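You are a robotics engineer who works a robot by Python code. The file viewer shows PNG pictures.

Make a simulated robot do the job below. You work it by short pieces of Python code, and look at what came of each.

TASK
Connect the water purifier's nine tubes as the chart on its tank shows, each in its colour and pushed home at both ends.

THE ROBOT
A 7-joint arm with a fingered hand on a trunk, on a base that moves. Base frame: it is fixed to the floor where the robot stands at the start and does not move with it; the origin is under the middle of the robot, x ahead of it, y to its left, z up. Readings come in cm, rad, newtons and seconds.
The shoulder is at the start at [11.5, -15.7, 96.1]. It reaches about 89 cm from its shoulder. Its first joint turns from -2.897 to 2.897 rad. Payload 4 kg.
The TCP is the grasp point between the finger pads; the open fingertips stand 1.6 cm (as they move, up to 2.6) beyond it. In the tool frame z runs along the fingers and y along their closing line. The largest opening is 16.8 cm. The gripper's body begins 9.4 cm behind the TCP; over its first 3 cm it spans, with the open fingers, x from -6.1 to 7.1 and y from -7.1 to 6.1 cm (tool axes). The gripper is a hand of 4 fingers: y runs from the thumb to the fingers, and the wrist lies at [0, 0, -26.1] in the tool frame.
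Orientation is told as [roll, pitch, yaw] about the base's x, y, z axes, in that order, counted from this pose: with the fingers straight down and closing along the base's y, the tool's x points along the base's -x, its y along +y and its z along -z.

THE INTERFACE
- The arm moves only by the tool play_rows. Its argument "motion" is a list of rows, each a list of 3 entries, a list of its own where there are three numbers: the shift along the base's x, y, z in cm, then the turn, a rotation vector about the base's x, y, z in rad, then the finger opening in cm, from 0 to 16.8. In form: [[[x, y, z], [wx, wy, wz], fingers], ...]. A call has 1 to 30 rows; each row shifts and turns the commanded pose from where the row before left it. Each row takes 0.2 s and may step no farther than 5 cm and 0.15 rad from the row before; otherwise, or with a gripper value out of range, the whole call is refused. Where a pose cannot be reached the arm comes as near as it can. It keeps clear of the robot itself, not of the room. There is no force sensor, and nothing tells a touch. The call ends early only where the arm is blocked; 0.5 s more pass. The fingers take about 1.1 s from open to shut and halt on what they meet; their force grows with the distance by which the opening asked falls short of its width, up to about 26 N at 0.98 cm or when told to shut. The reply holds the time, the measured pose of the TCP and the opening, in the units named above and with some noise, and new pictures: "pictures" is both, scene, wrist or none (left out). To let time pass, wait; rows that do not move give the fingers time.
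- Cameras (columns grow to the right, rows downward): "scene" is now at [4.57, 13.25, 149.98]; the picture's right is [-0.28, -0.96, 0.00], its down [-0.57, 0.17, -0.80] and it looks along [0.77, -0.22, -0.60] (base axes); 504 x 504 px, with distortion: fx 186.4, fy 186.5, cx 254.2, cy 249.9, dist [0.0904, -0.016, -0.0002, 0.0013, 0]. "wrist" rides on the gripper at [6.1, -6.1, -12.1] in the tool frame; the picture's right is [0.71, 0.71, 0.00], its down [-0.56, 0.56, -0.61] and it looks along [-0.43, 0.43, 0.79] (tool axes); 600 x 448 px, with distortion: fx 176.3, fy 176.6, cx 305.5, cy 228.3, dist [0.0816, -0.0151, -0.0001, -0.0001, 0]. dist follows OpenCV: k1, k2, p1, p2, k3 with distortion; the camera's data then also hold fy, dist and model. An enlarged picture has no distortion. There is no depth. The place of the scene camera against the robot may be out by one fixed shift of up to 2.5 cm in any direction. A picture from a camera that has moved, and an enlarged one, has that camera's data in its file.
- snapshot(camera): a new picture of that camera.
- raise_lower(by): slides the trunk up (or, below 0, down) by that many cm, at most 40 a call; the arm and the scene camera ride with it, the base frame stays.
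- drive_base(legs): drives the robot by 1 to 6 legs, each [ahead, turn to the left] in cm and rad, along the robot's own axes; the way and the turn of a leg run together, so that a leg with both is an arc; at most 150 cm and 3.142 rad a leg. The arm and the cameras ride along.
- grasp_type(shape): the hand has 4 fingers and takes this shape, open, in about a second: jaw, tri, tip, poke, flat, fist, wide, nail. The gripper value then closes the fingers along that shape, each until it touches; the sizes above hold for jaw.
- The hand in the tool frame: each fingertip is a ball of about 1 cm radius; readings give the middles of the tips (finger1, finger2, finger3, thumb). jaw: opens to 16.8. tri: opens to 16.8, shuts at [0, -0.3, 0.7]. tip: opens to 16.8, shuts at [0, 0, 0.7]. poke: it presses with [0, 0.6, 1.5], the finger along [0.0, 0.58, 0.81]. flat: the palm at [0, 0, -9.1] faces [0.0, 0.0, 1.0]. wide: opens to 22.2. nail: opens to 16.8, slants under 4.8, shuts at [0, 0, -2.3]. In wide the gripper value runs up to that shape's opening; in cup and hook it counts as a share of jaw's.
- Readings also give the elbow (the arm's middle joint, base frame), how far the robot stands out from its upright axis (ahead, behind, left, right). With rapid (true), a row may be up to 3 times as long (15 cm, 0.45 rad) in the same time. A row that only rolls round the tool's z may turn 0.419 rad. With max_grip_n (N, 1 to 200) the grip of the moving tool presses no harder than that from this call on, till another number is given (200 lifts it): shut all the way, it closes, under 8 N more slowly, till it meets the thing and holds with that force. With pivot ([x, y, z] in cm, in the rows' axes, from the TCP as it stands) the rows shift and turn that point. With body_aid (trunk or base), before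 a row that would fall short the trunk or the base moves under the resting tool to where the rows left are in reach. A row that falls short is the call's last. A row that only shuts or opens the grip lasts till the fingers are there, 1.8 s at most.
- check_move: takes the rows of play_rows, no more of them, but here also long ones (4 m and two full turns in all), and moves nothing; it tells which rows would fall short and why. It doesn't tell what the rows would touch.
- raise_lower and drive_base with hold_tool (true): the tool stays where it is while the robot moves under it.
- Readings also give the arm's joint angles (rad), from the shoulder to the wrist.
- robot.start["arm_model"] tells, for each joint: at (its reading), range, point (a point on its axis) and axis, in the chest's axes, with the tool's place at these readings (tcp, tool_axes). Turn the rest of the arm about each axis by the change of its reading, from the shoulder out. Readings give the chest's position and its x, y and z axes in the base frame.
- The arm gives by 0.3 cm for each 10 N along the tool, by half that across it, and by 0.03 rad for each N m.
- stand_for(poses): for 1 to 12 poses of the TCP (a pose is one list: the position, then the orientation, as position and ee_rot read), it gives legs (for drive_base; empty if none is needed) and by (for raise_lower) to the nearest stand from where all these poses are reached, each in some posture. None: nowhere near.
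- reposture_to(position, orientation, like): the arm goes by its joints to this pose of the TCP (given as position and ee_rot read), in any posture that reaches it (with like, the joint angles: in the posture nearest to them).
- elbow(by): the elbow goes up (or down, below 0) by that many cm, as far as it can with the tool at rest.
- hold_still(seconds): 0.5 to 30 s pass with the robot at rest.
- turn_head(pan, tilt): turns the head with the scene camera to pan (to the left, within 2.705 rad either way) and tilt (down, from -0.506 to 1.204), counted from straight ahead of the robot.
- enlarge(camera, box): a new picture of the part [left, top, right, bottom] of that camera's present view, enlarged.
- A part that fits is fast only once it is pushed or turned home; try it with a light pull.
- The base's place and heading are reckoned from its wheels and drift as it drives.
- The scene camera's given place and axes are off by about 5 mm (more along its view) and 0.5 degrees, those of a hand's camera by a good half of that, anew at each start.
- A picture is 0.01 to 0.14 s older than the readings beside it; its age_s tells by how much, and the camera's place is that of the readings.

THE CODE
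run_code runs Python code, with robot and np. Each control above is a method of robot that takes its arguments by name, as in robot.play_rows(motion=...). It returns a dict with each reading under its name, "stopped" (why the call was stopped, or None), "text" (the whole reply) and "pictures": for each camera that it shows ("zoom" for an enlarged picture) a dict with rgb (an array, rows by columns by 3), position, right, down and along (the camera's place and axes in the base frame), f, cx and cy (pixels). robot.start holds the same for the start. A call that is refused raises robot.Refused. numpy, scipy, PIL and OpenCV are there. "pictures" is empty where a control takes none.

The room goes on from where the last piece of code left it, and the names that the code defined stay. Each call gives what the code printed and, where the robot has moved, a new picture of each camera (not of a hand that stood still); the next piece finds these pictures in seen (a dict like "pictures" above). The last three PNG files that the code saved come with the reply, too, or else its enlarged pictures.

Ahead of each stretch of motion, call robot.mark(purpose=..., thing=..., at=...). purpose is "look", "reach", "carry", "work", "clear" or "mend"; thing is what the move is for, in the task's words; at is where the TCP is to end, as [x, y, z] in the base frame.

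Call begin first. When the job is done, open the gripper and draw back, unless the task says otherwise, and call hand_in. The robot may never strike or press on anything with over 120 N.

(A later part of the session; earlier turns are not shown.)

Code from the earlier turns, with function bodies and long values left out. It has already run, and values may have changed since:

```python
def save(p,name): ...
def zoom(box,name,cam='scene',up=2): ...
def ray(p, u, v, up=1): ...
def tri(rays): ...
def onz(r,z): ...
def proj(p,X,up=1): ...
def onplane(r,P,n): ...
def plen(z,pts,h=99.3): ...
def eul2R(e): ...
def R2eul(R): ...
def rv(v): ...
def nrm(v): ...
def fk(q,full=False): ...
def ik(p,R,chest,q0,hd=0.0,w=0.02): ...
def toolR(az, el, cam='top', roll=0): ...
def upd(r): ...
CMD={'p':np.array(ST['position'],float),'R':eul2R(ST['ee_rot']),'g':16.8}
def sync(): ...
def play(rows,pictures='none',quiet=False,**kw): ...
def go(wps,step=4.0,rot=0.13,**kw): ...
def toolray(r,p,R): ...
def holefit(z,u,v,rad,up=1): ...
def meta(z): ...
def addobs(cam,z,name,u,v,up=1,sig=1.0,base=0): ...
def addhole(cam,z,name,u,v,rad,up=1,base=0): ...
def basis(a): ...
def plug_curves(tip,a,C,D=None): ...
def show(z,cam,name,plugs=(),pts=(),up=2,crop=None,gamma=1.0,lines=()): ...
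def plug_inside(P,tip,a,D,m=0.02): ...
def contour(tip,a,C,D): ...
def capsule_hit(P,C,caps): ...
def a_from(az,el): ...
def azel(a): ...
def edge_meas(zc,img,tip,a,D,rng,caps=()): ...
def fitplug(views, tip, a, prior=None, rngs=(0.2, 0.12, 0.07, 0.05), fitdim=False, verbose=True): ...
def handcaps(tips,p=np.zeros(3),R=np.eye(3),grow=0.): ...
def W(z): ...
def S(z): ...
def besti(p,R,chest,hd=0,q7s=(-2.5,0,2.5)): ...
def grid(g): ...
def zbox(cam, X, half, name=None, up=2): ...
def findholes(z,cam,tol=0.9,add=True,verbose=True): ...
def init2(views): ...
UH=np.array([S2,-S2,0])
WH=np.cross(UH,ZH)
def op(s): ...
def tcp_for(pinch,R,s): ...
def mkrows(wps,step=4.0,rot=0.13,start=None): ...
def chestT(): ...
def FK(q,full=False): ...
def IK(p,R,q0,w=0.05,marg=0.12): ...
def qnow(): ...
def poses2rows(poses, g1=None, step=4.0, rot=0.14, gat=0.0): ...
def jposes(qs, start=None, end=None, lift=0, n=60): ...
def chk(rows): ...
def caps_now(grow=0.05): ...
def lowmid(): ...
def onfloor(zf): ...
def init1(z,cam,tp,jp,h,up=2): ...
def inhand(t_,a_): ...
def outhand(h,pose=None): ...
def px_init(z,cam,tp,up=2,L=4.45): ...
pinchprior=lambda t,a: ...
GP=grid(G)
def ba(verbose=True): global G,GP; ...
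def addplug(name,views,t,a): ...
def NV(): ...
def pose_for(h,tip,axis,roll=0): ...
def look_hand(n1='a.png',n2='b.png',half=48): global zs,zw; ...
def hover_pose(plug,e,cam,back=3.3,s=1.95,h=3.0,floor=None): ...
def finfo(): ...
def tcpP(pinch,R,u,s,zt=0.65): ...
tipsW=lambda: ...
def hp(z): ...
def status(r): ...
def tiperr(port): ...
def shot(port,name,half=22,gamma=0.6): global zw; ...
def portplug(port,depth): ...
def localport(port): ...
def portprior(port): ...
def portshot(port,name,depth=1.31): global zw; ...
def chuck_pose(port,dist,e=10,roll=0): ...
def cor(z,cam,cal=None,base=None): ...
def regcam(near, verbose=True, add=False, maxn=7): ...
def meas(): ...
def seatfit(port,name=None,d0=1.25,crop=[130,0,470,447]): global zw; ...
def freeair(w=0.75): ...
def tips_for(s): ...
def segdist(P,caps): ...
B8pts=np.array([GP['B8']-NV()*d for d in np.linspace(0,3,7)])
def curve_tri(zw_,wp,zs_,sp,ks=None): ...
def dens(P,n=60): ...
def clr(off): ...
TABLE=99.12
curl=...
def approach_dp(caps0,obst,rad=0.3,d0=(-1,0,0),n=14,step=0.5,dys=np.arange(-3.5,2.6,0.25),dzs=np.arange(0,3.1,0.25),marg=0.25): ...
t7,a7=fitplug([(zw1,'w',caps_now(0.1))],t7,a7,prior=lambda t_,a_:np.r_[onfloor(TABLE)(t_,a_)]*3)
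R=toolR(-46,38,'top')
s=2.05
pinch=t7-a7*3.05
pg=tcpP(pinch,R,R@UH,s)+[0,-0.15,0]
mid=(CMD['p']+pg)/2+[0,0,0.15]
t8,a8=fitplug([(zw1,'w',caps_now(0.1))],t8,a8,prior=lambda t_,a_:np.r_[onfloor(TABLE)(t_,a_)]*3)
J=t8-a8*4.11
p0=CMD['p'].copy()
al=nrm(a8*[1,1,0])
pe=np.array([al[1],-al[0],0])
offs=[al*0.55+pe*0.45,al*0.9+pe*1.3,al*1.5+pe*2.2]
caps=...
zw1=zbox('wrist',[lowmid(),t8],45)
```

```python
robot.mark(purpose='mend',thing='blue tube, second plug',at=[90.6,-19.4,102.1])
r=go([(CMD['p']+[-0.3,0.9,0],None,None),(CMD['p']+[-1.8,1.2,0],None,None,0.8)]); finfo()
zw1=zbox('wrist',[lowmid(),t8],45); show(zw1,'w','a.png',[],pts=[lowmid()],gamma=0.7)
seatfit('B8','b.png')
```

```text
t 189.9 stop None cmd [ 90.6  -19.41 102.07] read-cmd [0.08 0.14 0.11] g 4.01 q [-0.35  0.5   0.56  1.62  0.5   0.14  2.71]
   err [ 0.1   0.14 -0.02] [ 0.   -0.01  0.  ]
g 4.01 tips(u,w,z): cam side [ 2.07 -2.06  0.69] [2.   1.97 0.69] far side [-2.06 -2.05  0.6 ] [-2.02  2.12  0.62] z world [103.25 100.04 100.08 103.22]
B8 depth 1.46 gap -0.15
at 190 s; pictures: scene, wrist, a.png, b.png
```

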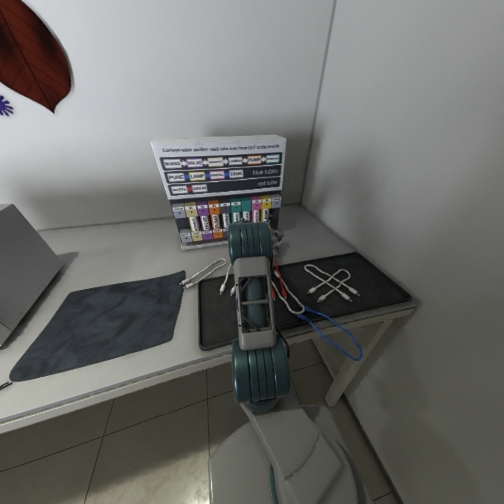

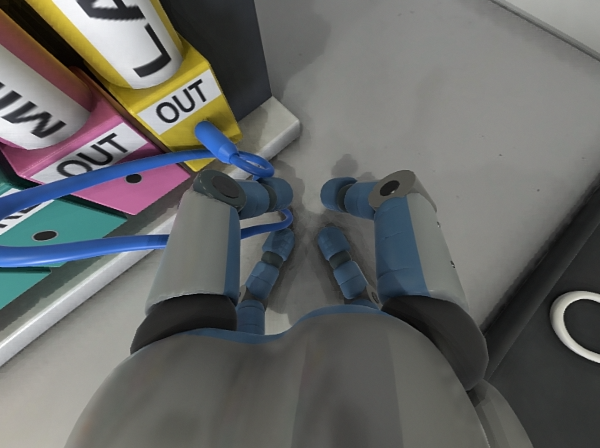

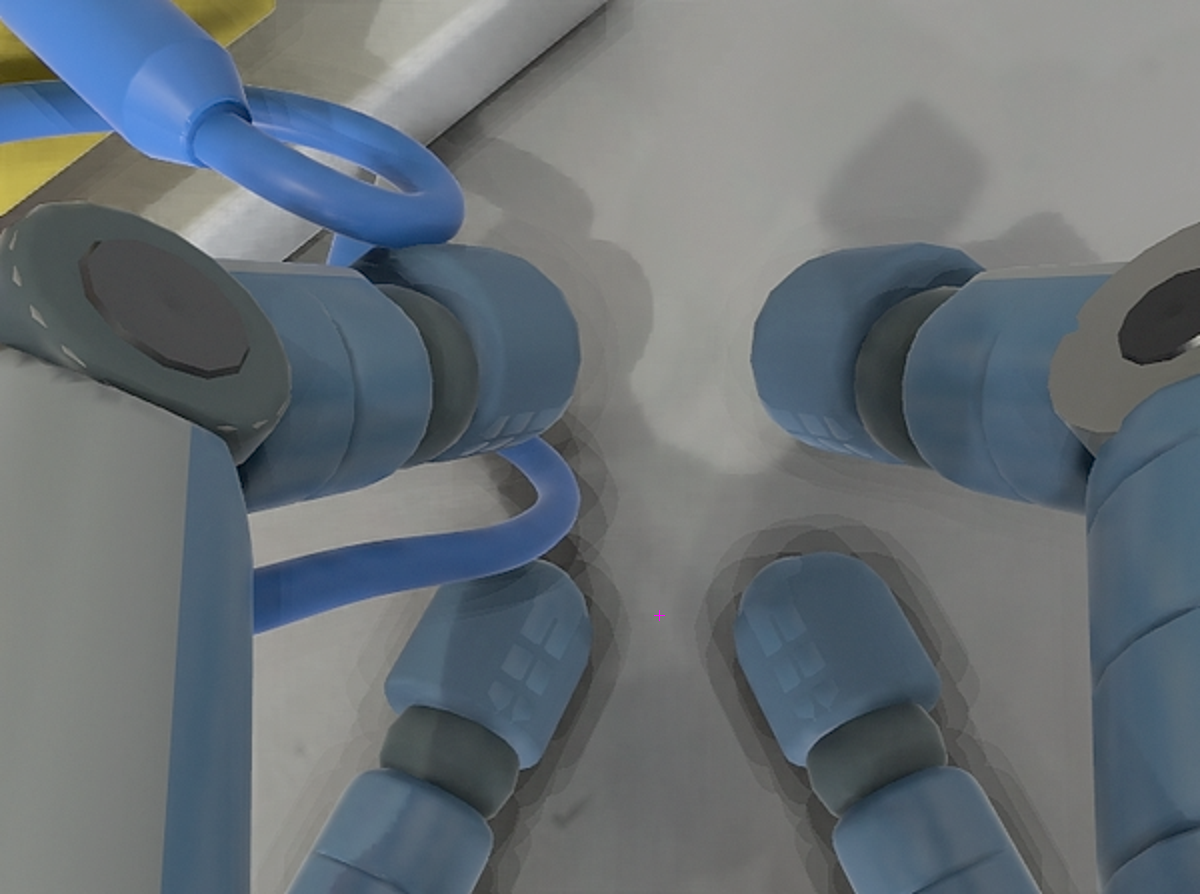

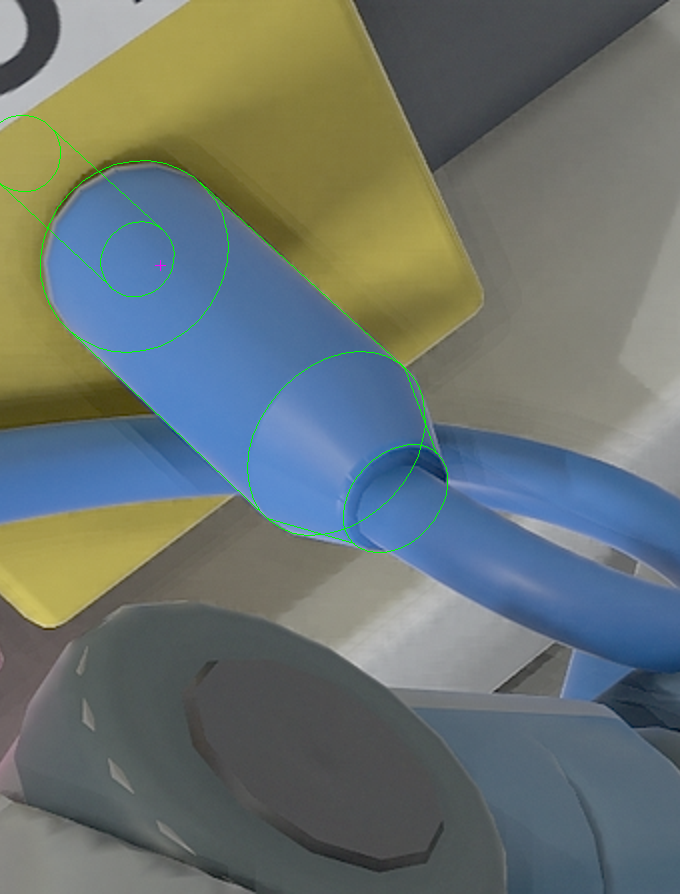

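```python
robot.mark(purpose='mend',thing='blue tube, behind its second plug',at=[89.8,-21.8,102.1])
r=go([([89.4,-20.6,102.2],toolR(-22,41,'top'),3.1,2),([89.8,-21.8,102.1],toolR(3,44,'top'),None,2)],rot=0.145); finfo()
zw1=zbox('wrist',[[92,-17,103],[98,-22,100],GP['B7']],40); show(zw1,'w','a.png',[],pts=[lowmid()],gamma=0.7)
zs=zbox('scene',[[94,-18,103]],22); show(zs,'s','b.png',gamma=0.8)
```

```text
t 191.9 stop None cmd [ 89.8 -21.8 102.1] read-cmd [0.07 0.2  0.18] g 3.1 q [ 0.12  0.5   0.46  1.68 -0.49  0.28  1.99]
   err [ 0.11  0.42 -0.08] [ 0. -0.  0.]
g 3.1 tips(u,w,z): cam side [ 1.79 -1.73  0.7 ] [1.83 1.79 0.69] far side [-1.8  -1.77  0.67] [-1.73  1.8   0.75] z world [102.83 100.26 100.26 102.87]
at 192 s; pictures: scene, wrist, a.png, b.png
```

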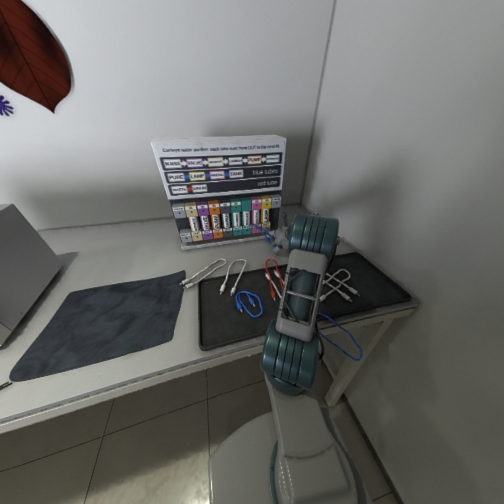

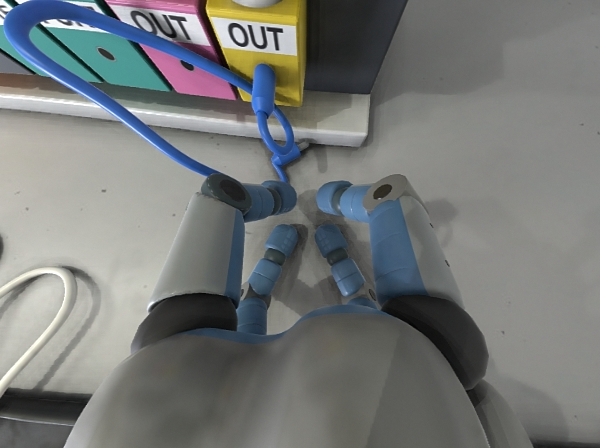

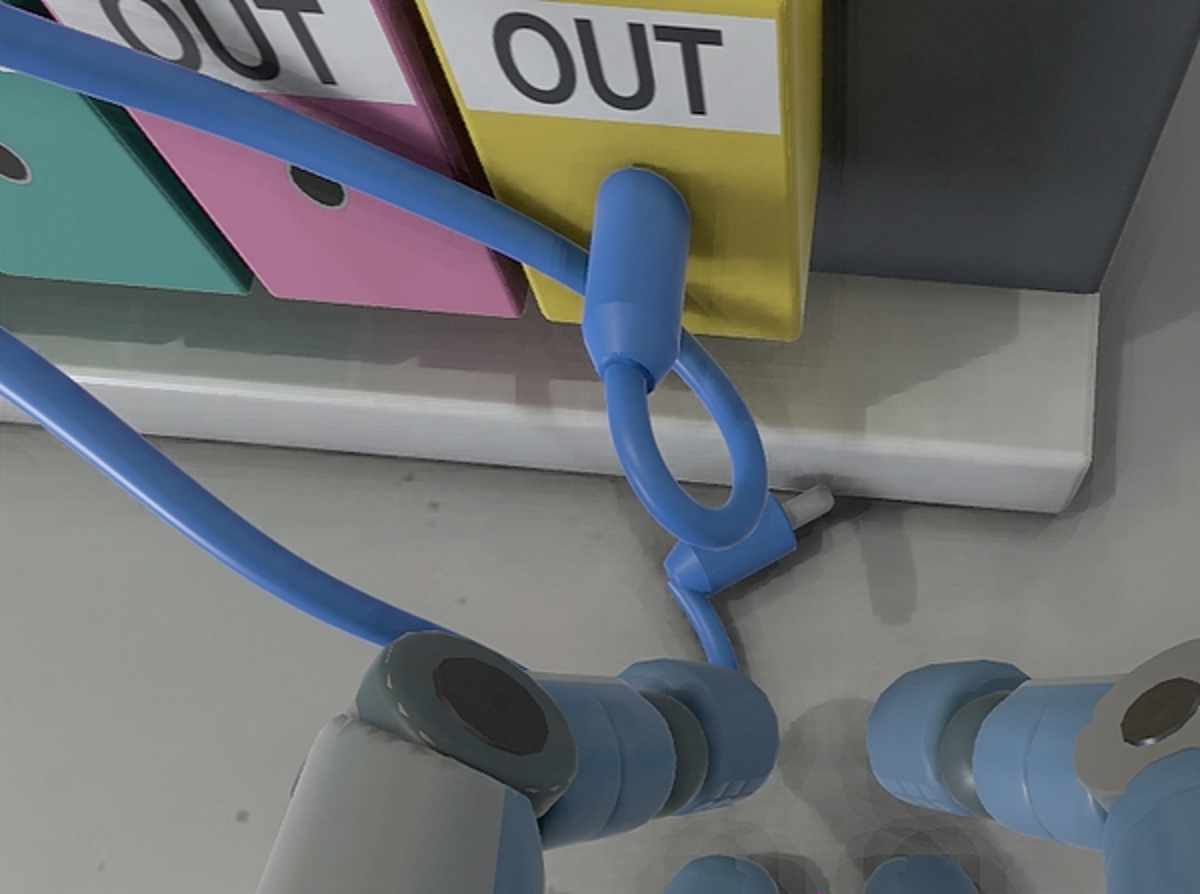

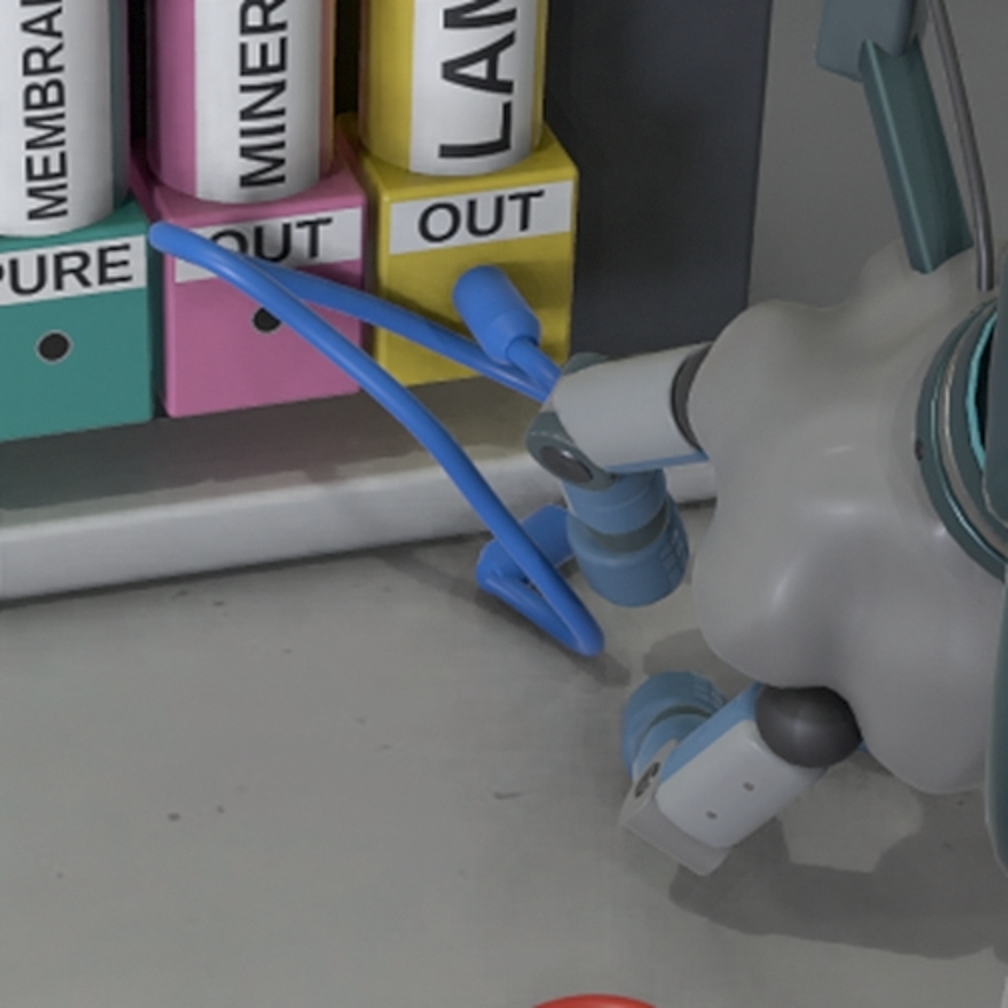

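```python
t9,a9=init1(zw1,'w',(826,495),(676,577),TABLE+0.72); t9,a9=fitplug([(zw1,'w',caps_now(0.1))],t9,a9,prior=lambda t_,a_:np.r_[onfloor(TABLE)(t_,a_)]*3); J=t9-a9*4.11; print('junction',J)
sp=[(487,580),(530,612),(570,640),(594,645),(575,612),(520,550),(470,485),(420,425),(350,365),(270,295),(200,252),(160,237)]
curve_tri(zw1,[(695,605),(715,640),(722,660),(400,628),(330,598),(250,553),(150,482),(60,405),(5,362)],zs,sp)
```

```text
fit tip [ 98.51 -21.08  99.78] az,el [-55.3  -1.4] n [64] med 0.59 sd [0.02 0.02 0.04] [0.79 1.29] {}
junction [ 96.17 -17.7   99.88]
(695, 605) [(4, [95.65, -18.24, 99.81]), (47, [95.01, -18.51, 101.01])]
(715, 640) [(12, [95.01, -18.7, 99.46]), (40, [94.49, -18.88, 100.62])]
(722, 660) [(16, [94.58, -18.88, 99.37]), (36, [94.11, -19.07, 100.4])]
(400, 628) [(73, [91.93, -15.42, 106.1])]
(330, 598) [(80, [91.95, -14.9, 106.85])]
(250, 553) [(88, [92.14, -14.32, 107.53])]
(150, 482) [(98, [92.56, -13.59, 108.2])]
(60, 405) [(107, [93.05, -12.98, 108.75])]
(5, 362) [(112, [93.28, -12.65, 109.07])]
at 192 s; pictures: none, as the robot has not moved
```

```python
tube=np.array([J,(95.0,-18.7,99.5),(94.2,-19.05,99.5),(93.0,-19.1,100.0),(92.3,-18.6,101.1),(91.9,-17.9,102.4),(91.9,-16.8,104.2),(91.93,-15.4,106.1),(92.14,-14.3,107.5),(93.3,-12.65,109)])
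R=toolR(3,44,'top'); u=R@UH; s=1.78; pinch=np.array([92.85,-19.1,TABLE+0.95]); pg=tcpP(pinch,R,u,s); print(pg,CMD['p']-pg)
caps0=handcaps(tips_for(s),pg,R); P=approach_dp(caps0,np.r_[dens(tube,40),dens(curl,25)],n=9); print(P)
robot.mark(purpose='mend',thing='blue tube, behind its second plug',at=pg.round(1).tolist())
r=go([(pg+P[2,:3]+[0,-0.15,0.05],R,None,1.5),(pg+P[5,:3]+[0,-0.15,0.05],None,None,1.2),(pg+[0,-0.2,-0.05],None,None,1.5)]); finfo()
zw1=zbox('wrist',[pinch,t9],50); show(zw1,'w','a.png',[(t9,a9)],pts=[lowmid()],gamma=0.7)
```

```text
[ 93.62 -19.06 101.8 ] [-3.82 -2.74  0.3 ]
[[-4.   -2.25  0.5   0.43]
 [-3.5  -2.25  0.5   0.32]
 [-3.   -2.25  0.5   0.34]
 [-2.5  -2.    0.5   0.3 ]
 [-2.   -1.75  0.5   0.3 ]
 [-1.5  -1.25  0.    0.05]
 [-1.   -1.    0.   -0.27]
 [-0.5  -0.5   0.25 -0.33]
 [ 0.    0.    0.   -0.53]]
t 193.3 stop None cmd [ 93.62 -19.26 101.75] read-cmd [-0.14  0.16 -0.01] g 3.13 q [ 0.08  0.44  0.55  1.57 -0.43  0.29  2.06]
   err [-0.02  0.1  -0.08] [ 0. -0.  0.]
g 3.13 tips(u,w,z): cam side [ 1.79 -1.73  0.7 ] [1.83 1.79 0.69] far side [-1.74 -1.67  0.56] [-1.69  1.73  0.58] z world [102.47 100.03 100.05 102.51]
at 193 s; pictures: scene, wrist, a.png
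```

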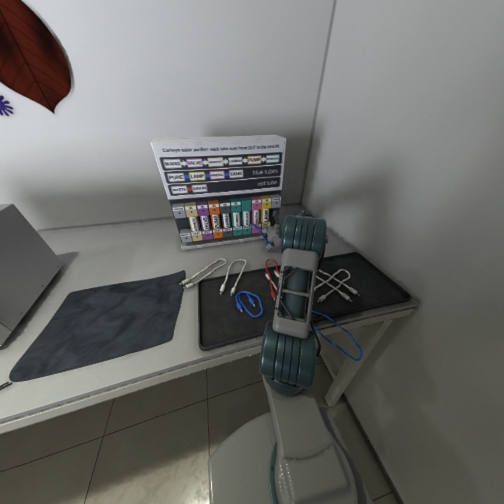

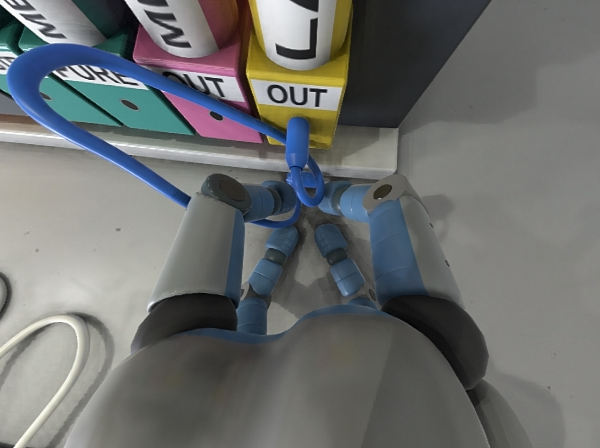

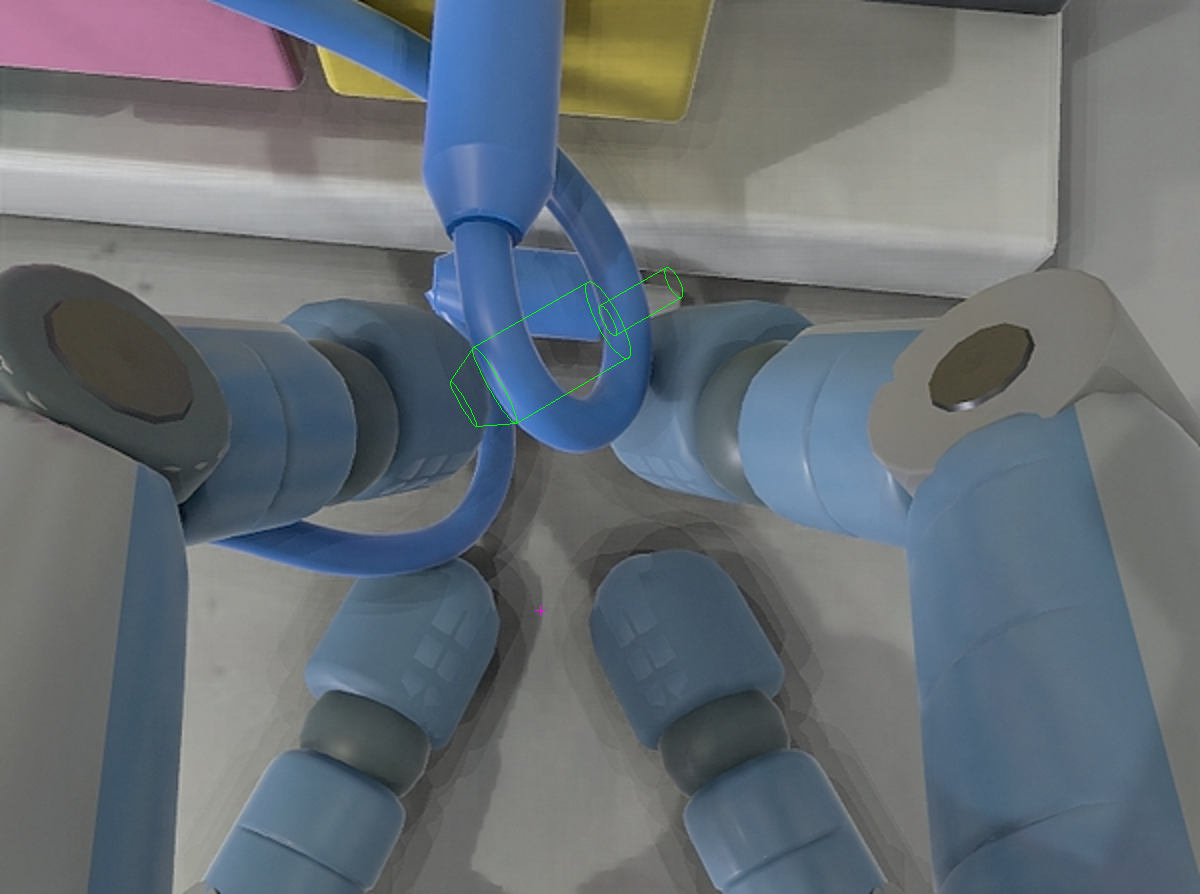

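```python
p0=CMD['p'].copy()
for off in ([0.3,0.9,0],[1.5,1.0,0]):
    caps=handcaps(tips_for(1.78),p0+off,CMD['R']); print('curl',(segdist(dens(curl),caps)-.3).min().round(2),'B8',(segdist(B8pts[:5],caps)-.7).min().round(2))
r=go([(p0+[0.0,0.9,0.0],None,None),(p0+[1.4,0.95,0],None,None,0.8)]); finfo()
zw1=zbox('wrist',[lowmid(),t9],50); show(zw1,'w','a.png',[],pts=[lowmid()],gamma=0.7)
```

```text
curl -0.5 B8 1.89
curl -0.68 B8 1.49
t 194.2 stop None cmd [ 95.02 -18.31 101.75] read-cmd [ 0.04  0.09 -0.04] g 3.11 q [ 0.07  0.42  0.58  1.51 -0.41  0.3   2.09]
   err [0.03 0.03 0.13] [ 0. -0.  0.]
g 3.11 tips(u,w,z): cam side [ 1.79 -1.73  0.7 ] [1.83 1.79 0.69] far side [-1.77 -1.76  0.69] [-1.76  1.73  0.72] z world [102.69 100.12 100.12 102.74]
at 194 s; pictures: scene, wrist, a.png
```

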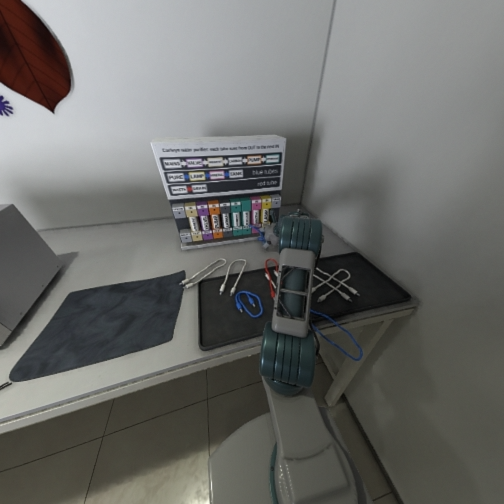

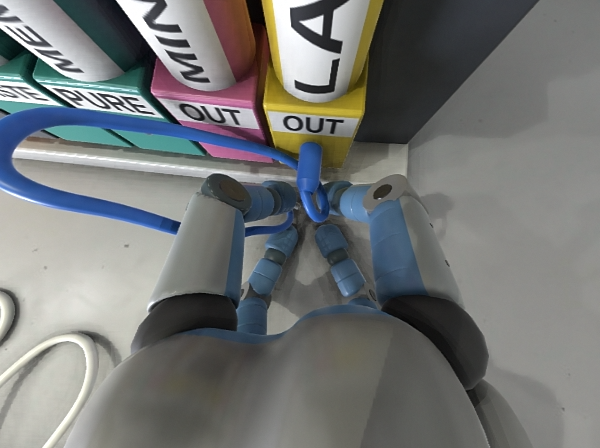

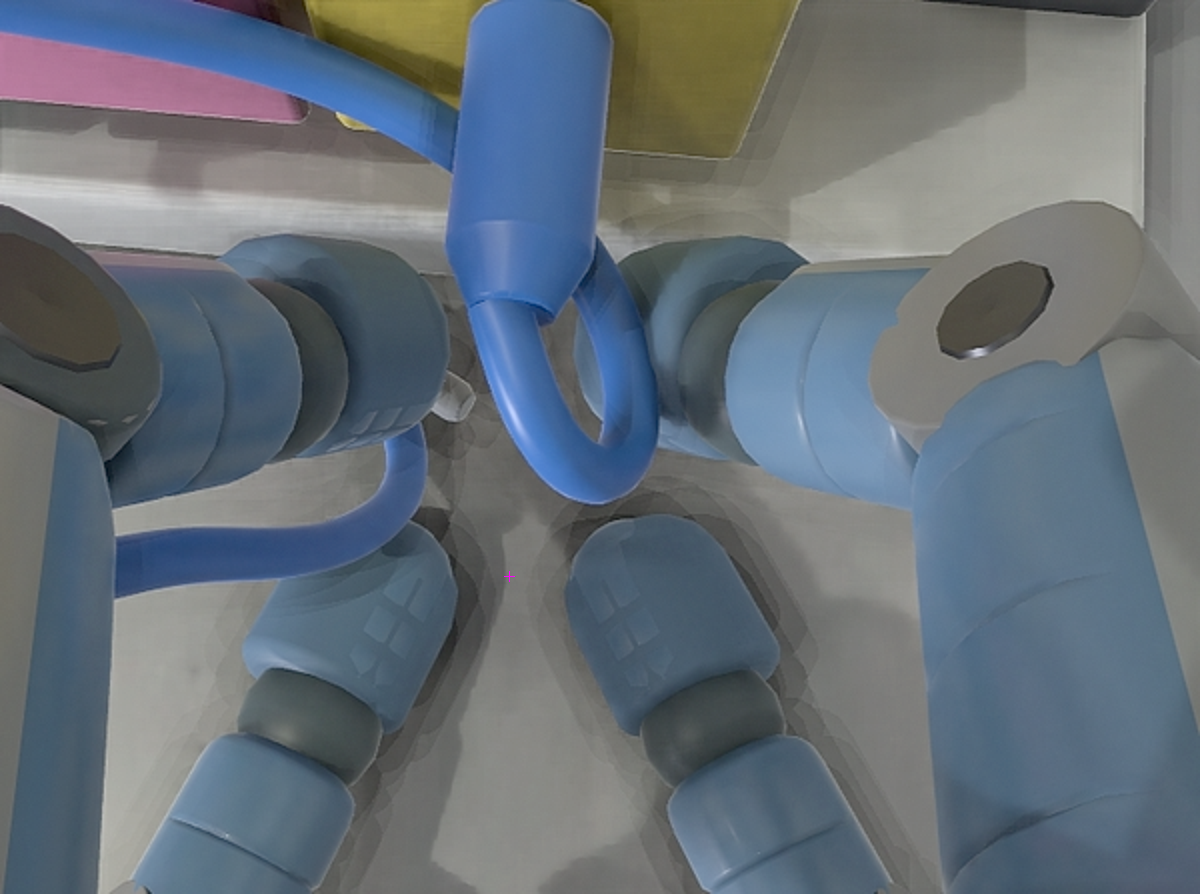

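```python
p0=CMD['p'].copy()
r=go([(p0+[0.25,0.5,0.05],None,2.3),(p0+[0.3,0.8,-0.25],None,1.2),(p0+[0.3,0.9,-0.55],None,0.0),(None,None,0.0)],max_grip_n=12); finfo()
zw1=zbox('wrist',[lowmid(),t9],50); show(zw1,'w','a.png',[],pts=[lowmid()],gamma=0.7)
```

```text
t 195.5 stop None cmd [ 95.32 -17.41 101.2 ] read-cmd [0.01 0.08 0.11] g 2.48 q [ 0.06  0.41  0.59  1.51 -0.39  0.28  2.09]
   err [ 0.08 -0.   -0.03] [ 0. -0.  0.]
g 2.48 tips(u,w,z): cam side [ 0.75 -0.81  0.05] [1.07 1.1  0.34] far side [-0.69 -0.71  0.15] [-0.93  0.93  0.32] z world [101.67 100.56 100.28 101.71]
at 195 s; pictures: scene, wrist, a.png
```

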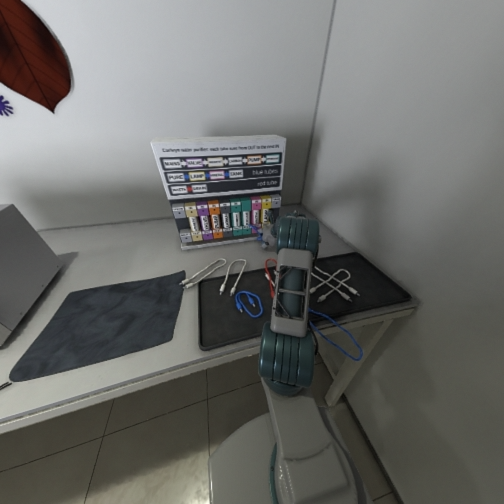

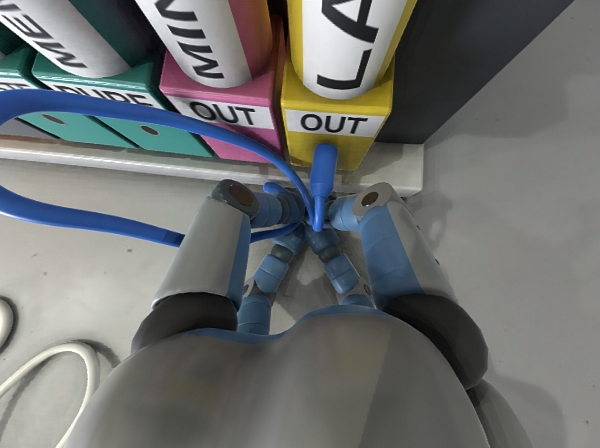

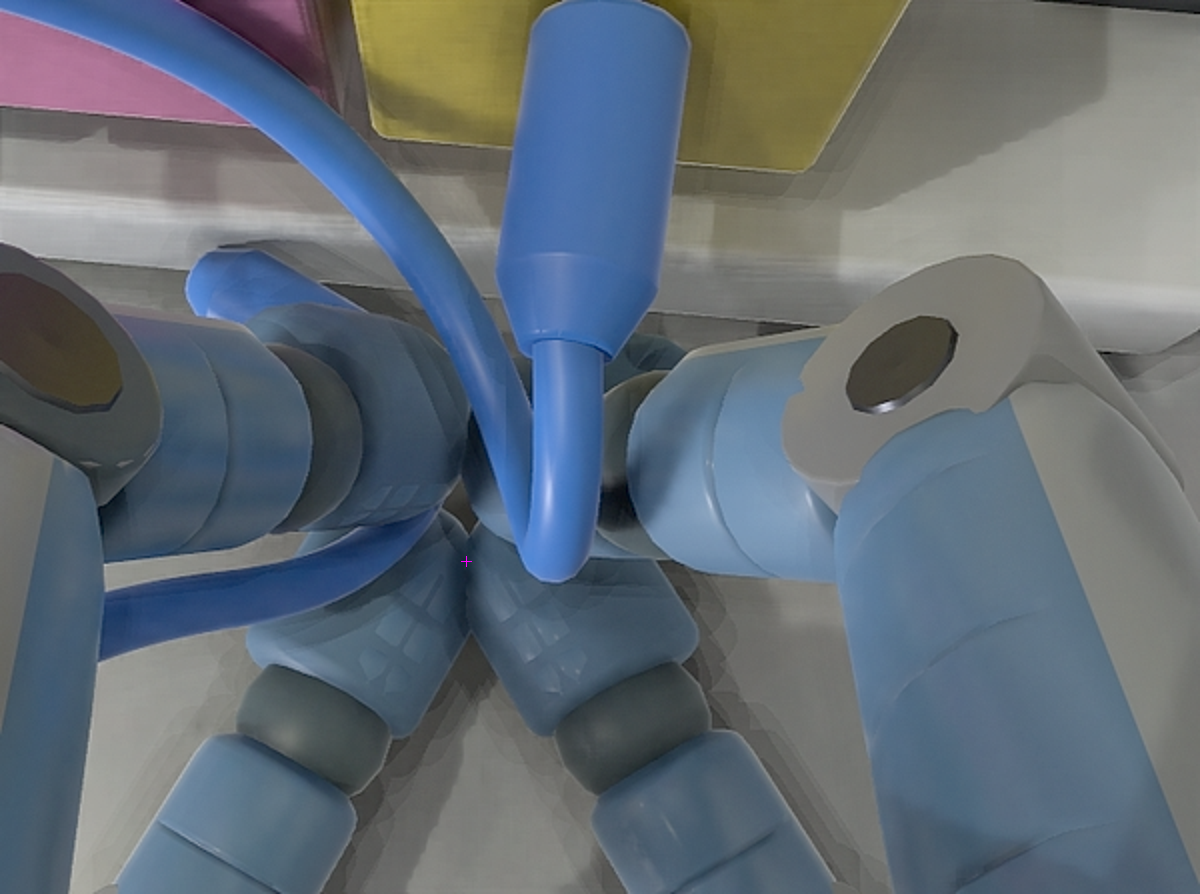

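```python
robot.mark(purpose='mend',thing='blue tube, second plug',at=[89.5,-22,106.8])
r=go([([90.6,-17.9,101.6],None,None,1.6),([89.3,-20,104.5],None,None,1.9),([89.5,-22,106.8],None,None,1.6)]); finfo()
zw1=zbox('wrist',[CMD['p'],CMD['p']+[4,3,-6]],45); show(zw1,'w','a.png',[],pts=[lowmid()],gamma=0.7)
zs=zbox('scene',[CMD['p']],22); show(zs,'s','b.png',gamma=0.8)
```

```text
t 197.6 stop None cmd [ 89.5 -22.  106.8] read-cmd [-0.06  0.29 -0.02] g 2.15 q [ 0.14  0.48  0.39  1.63 -0.52  0.4   2.06]
   err [-0.08  0.23 -0.08] [ 0. -0.  0.]
g 2.15 tips(u,w,z): cam side [ 0.88 -1.02  0.48] [1.19 1.24 0.58] far side [-0.83 -0.84  0.28] [-0.96  0.95  0.39] z world [107.02 105.93 105.76 107.17]
at 198 s; pictures: scene, wrist, a.png, b.png
```

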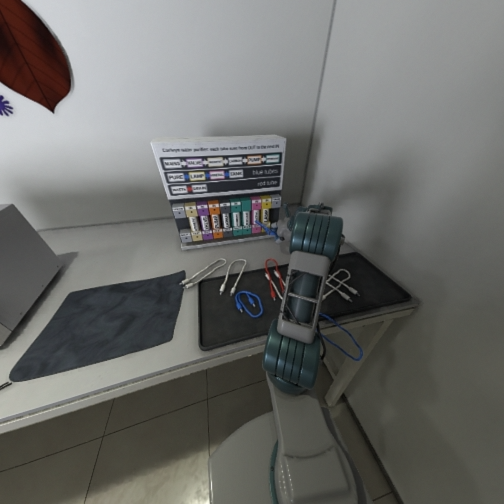

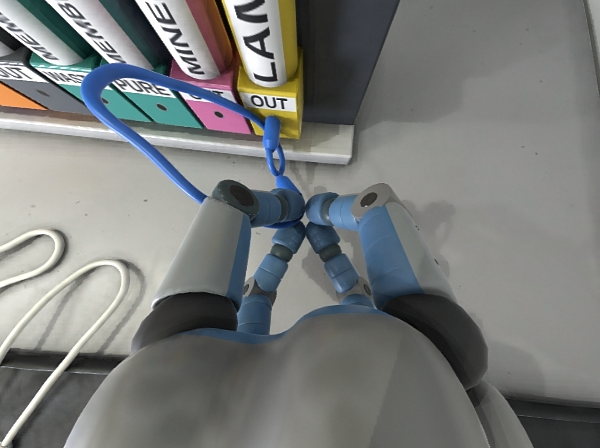

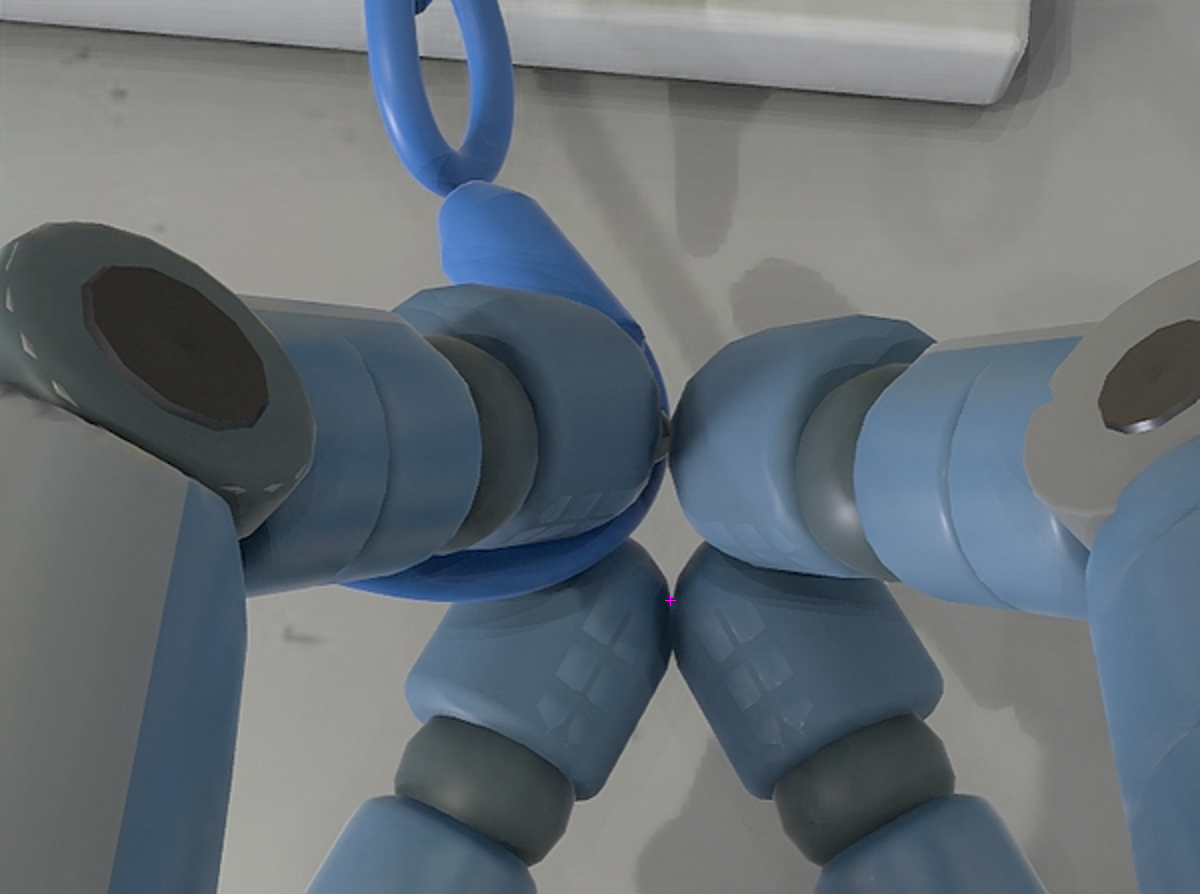

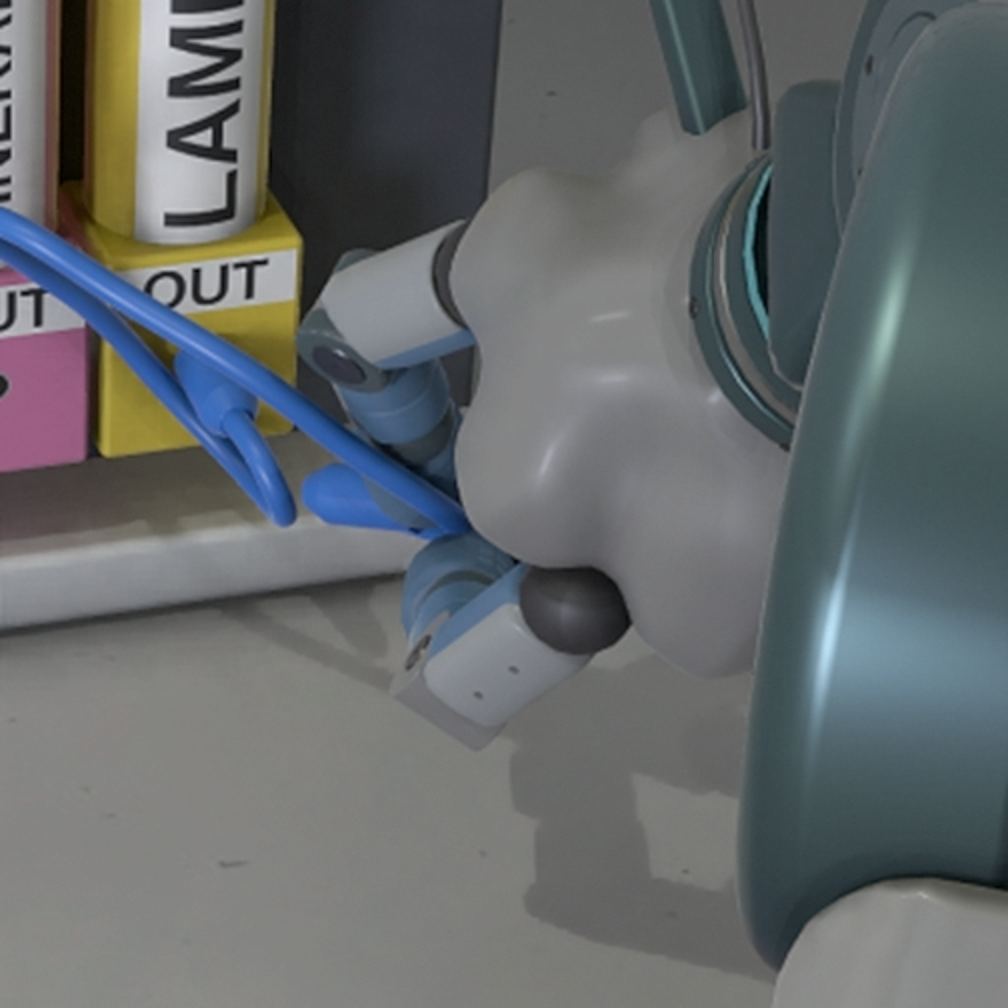

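```python
J,e_=tri([ray(W(zw1),470,205,2),ray(S(zs),308,492,2)]); print('J',J,e_)
F_,e_=tri([ray(W(zw1),590,372,2),ray(S(zs),425,512,2)]); print('front',F_,e_,np.linalg.norm(F_-J))
ta,aa=fitplug([(zw1,'w',caps_now(0.1))],J+nrm(F_-J)*4.11,nrm(F_-J),prior=lambda t_,a_:np.r_[(t_-a_*4.11-J)/0.1,(a_-nrm(F_-J))/0.1])
h=inhand(ta,aa); print('tip uwz',h[0]@UH,h[0]@WH,h[0][2],'axis',h[1]@UH,h[1]@WH,h[1][2])
z=zbox('wrist',[CMD['p']],28); show(z,'w','a.png',[(ta,aa)],gamma=0.55); show(zs,'s','b.png',[(ta,aa)],gamma=0.8)
```

```text
J [ 93.75 -19.07 105.38] [0.04, 0.04]
front [ 91.51 -20.8  105.93] [0.16, 0.16] 2.880002820274196
fit tip [ 90.62 -21.54 106.33] az,el [-140.8   13.3] n [29] med 0.23 sd [0.05 0.02 0.15] [0.47 1.46] {}
tip uwz 0.5597294390139107 0.1614961449430423 1.1364915457782827 axis -0.38014287429845983 -0.5725433907755388 -0.726419617576064
at 198 s; pictures: a.png, b.png
```

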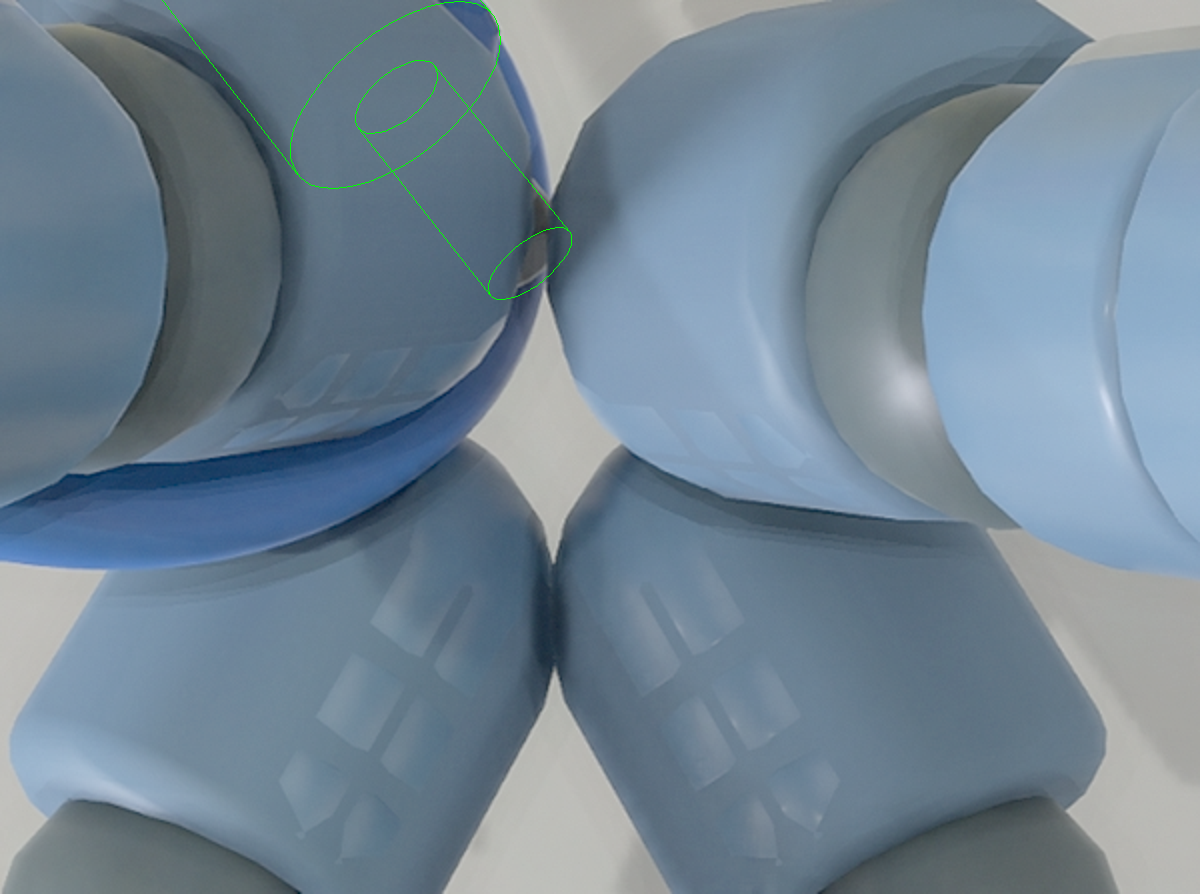

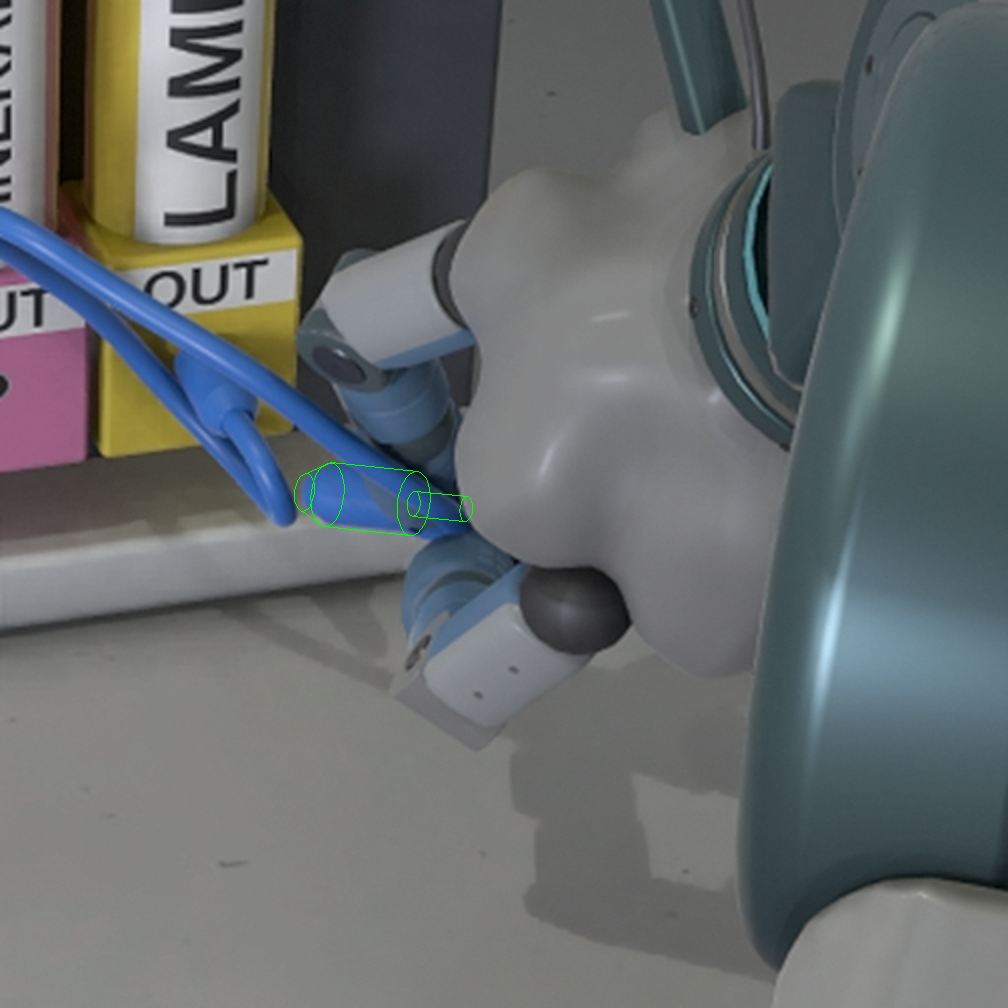

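```python
r=go([(CMD['p']+[-0.6,0,0],None,1.2),(None,None,1.2)]); finfo()
zw1=zbox('wrist',[CMD['p'],CMD['p']+[4,3,-6]],45); show(zw1,'w','a.png',[],pts=[lowmid()],gamma=0.7)
zs=zbox('scene',[CMD['p']],22); show(zs,'s','b.png',gamma=0.8)
```

```text
t 198.3 stop None cmd [ 88.9 -22.  106.8] read-cmd [ 0.    0.11 -0.08] g 2.15 q [ 0.14  0.49  0.37  1.66 -0.52  0.39  2.05]
   err [ 0.07  0.19 -0.13] [ 0. -0.  0.]
g 2.15 tips(u,w,z): cam side [ 0.88 -1.02  0.48] [1.19 1.24 0.58] far side [-0.83 -0.84  0.28] [-0.96  0.95  0.39] z world [106.97 105.88 105.71 107.13]
at 198 s; pictures: scene, wrist, a.png, b.png
```

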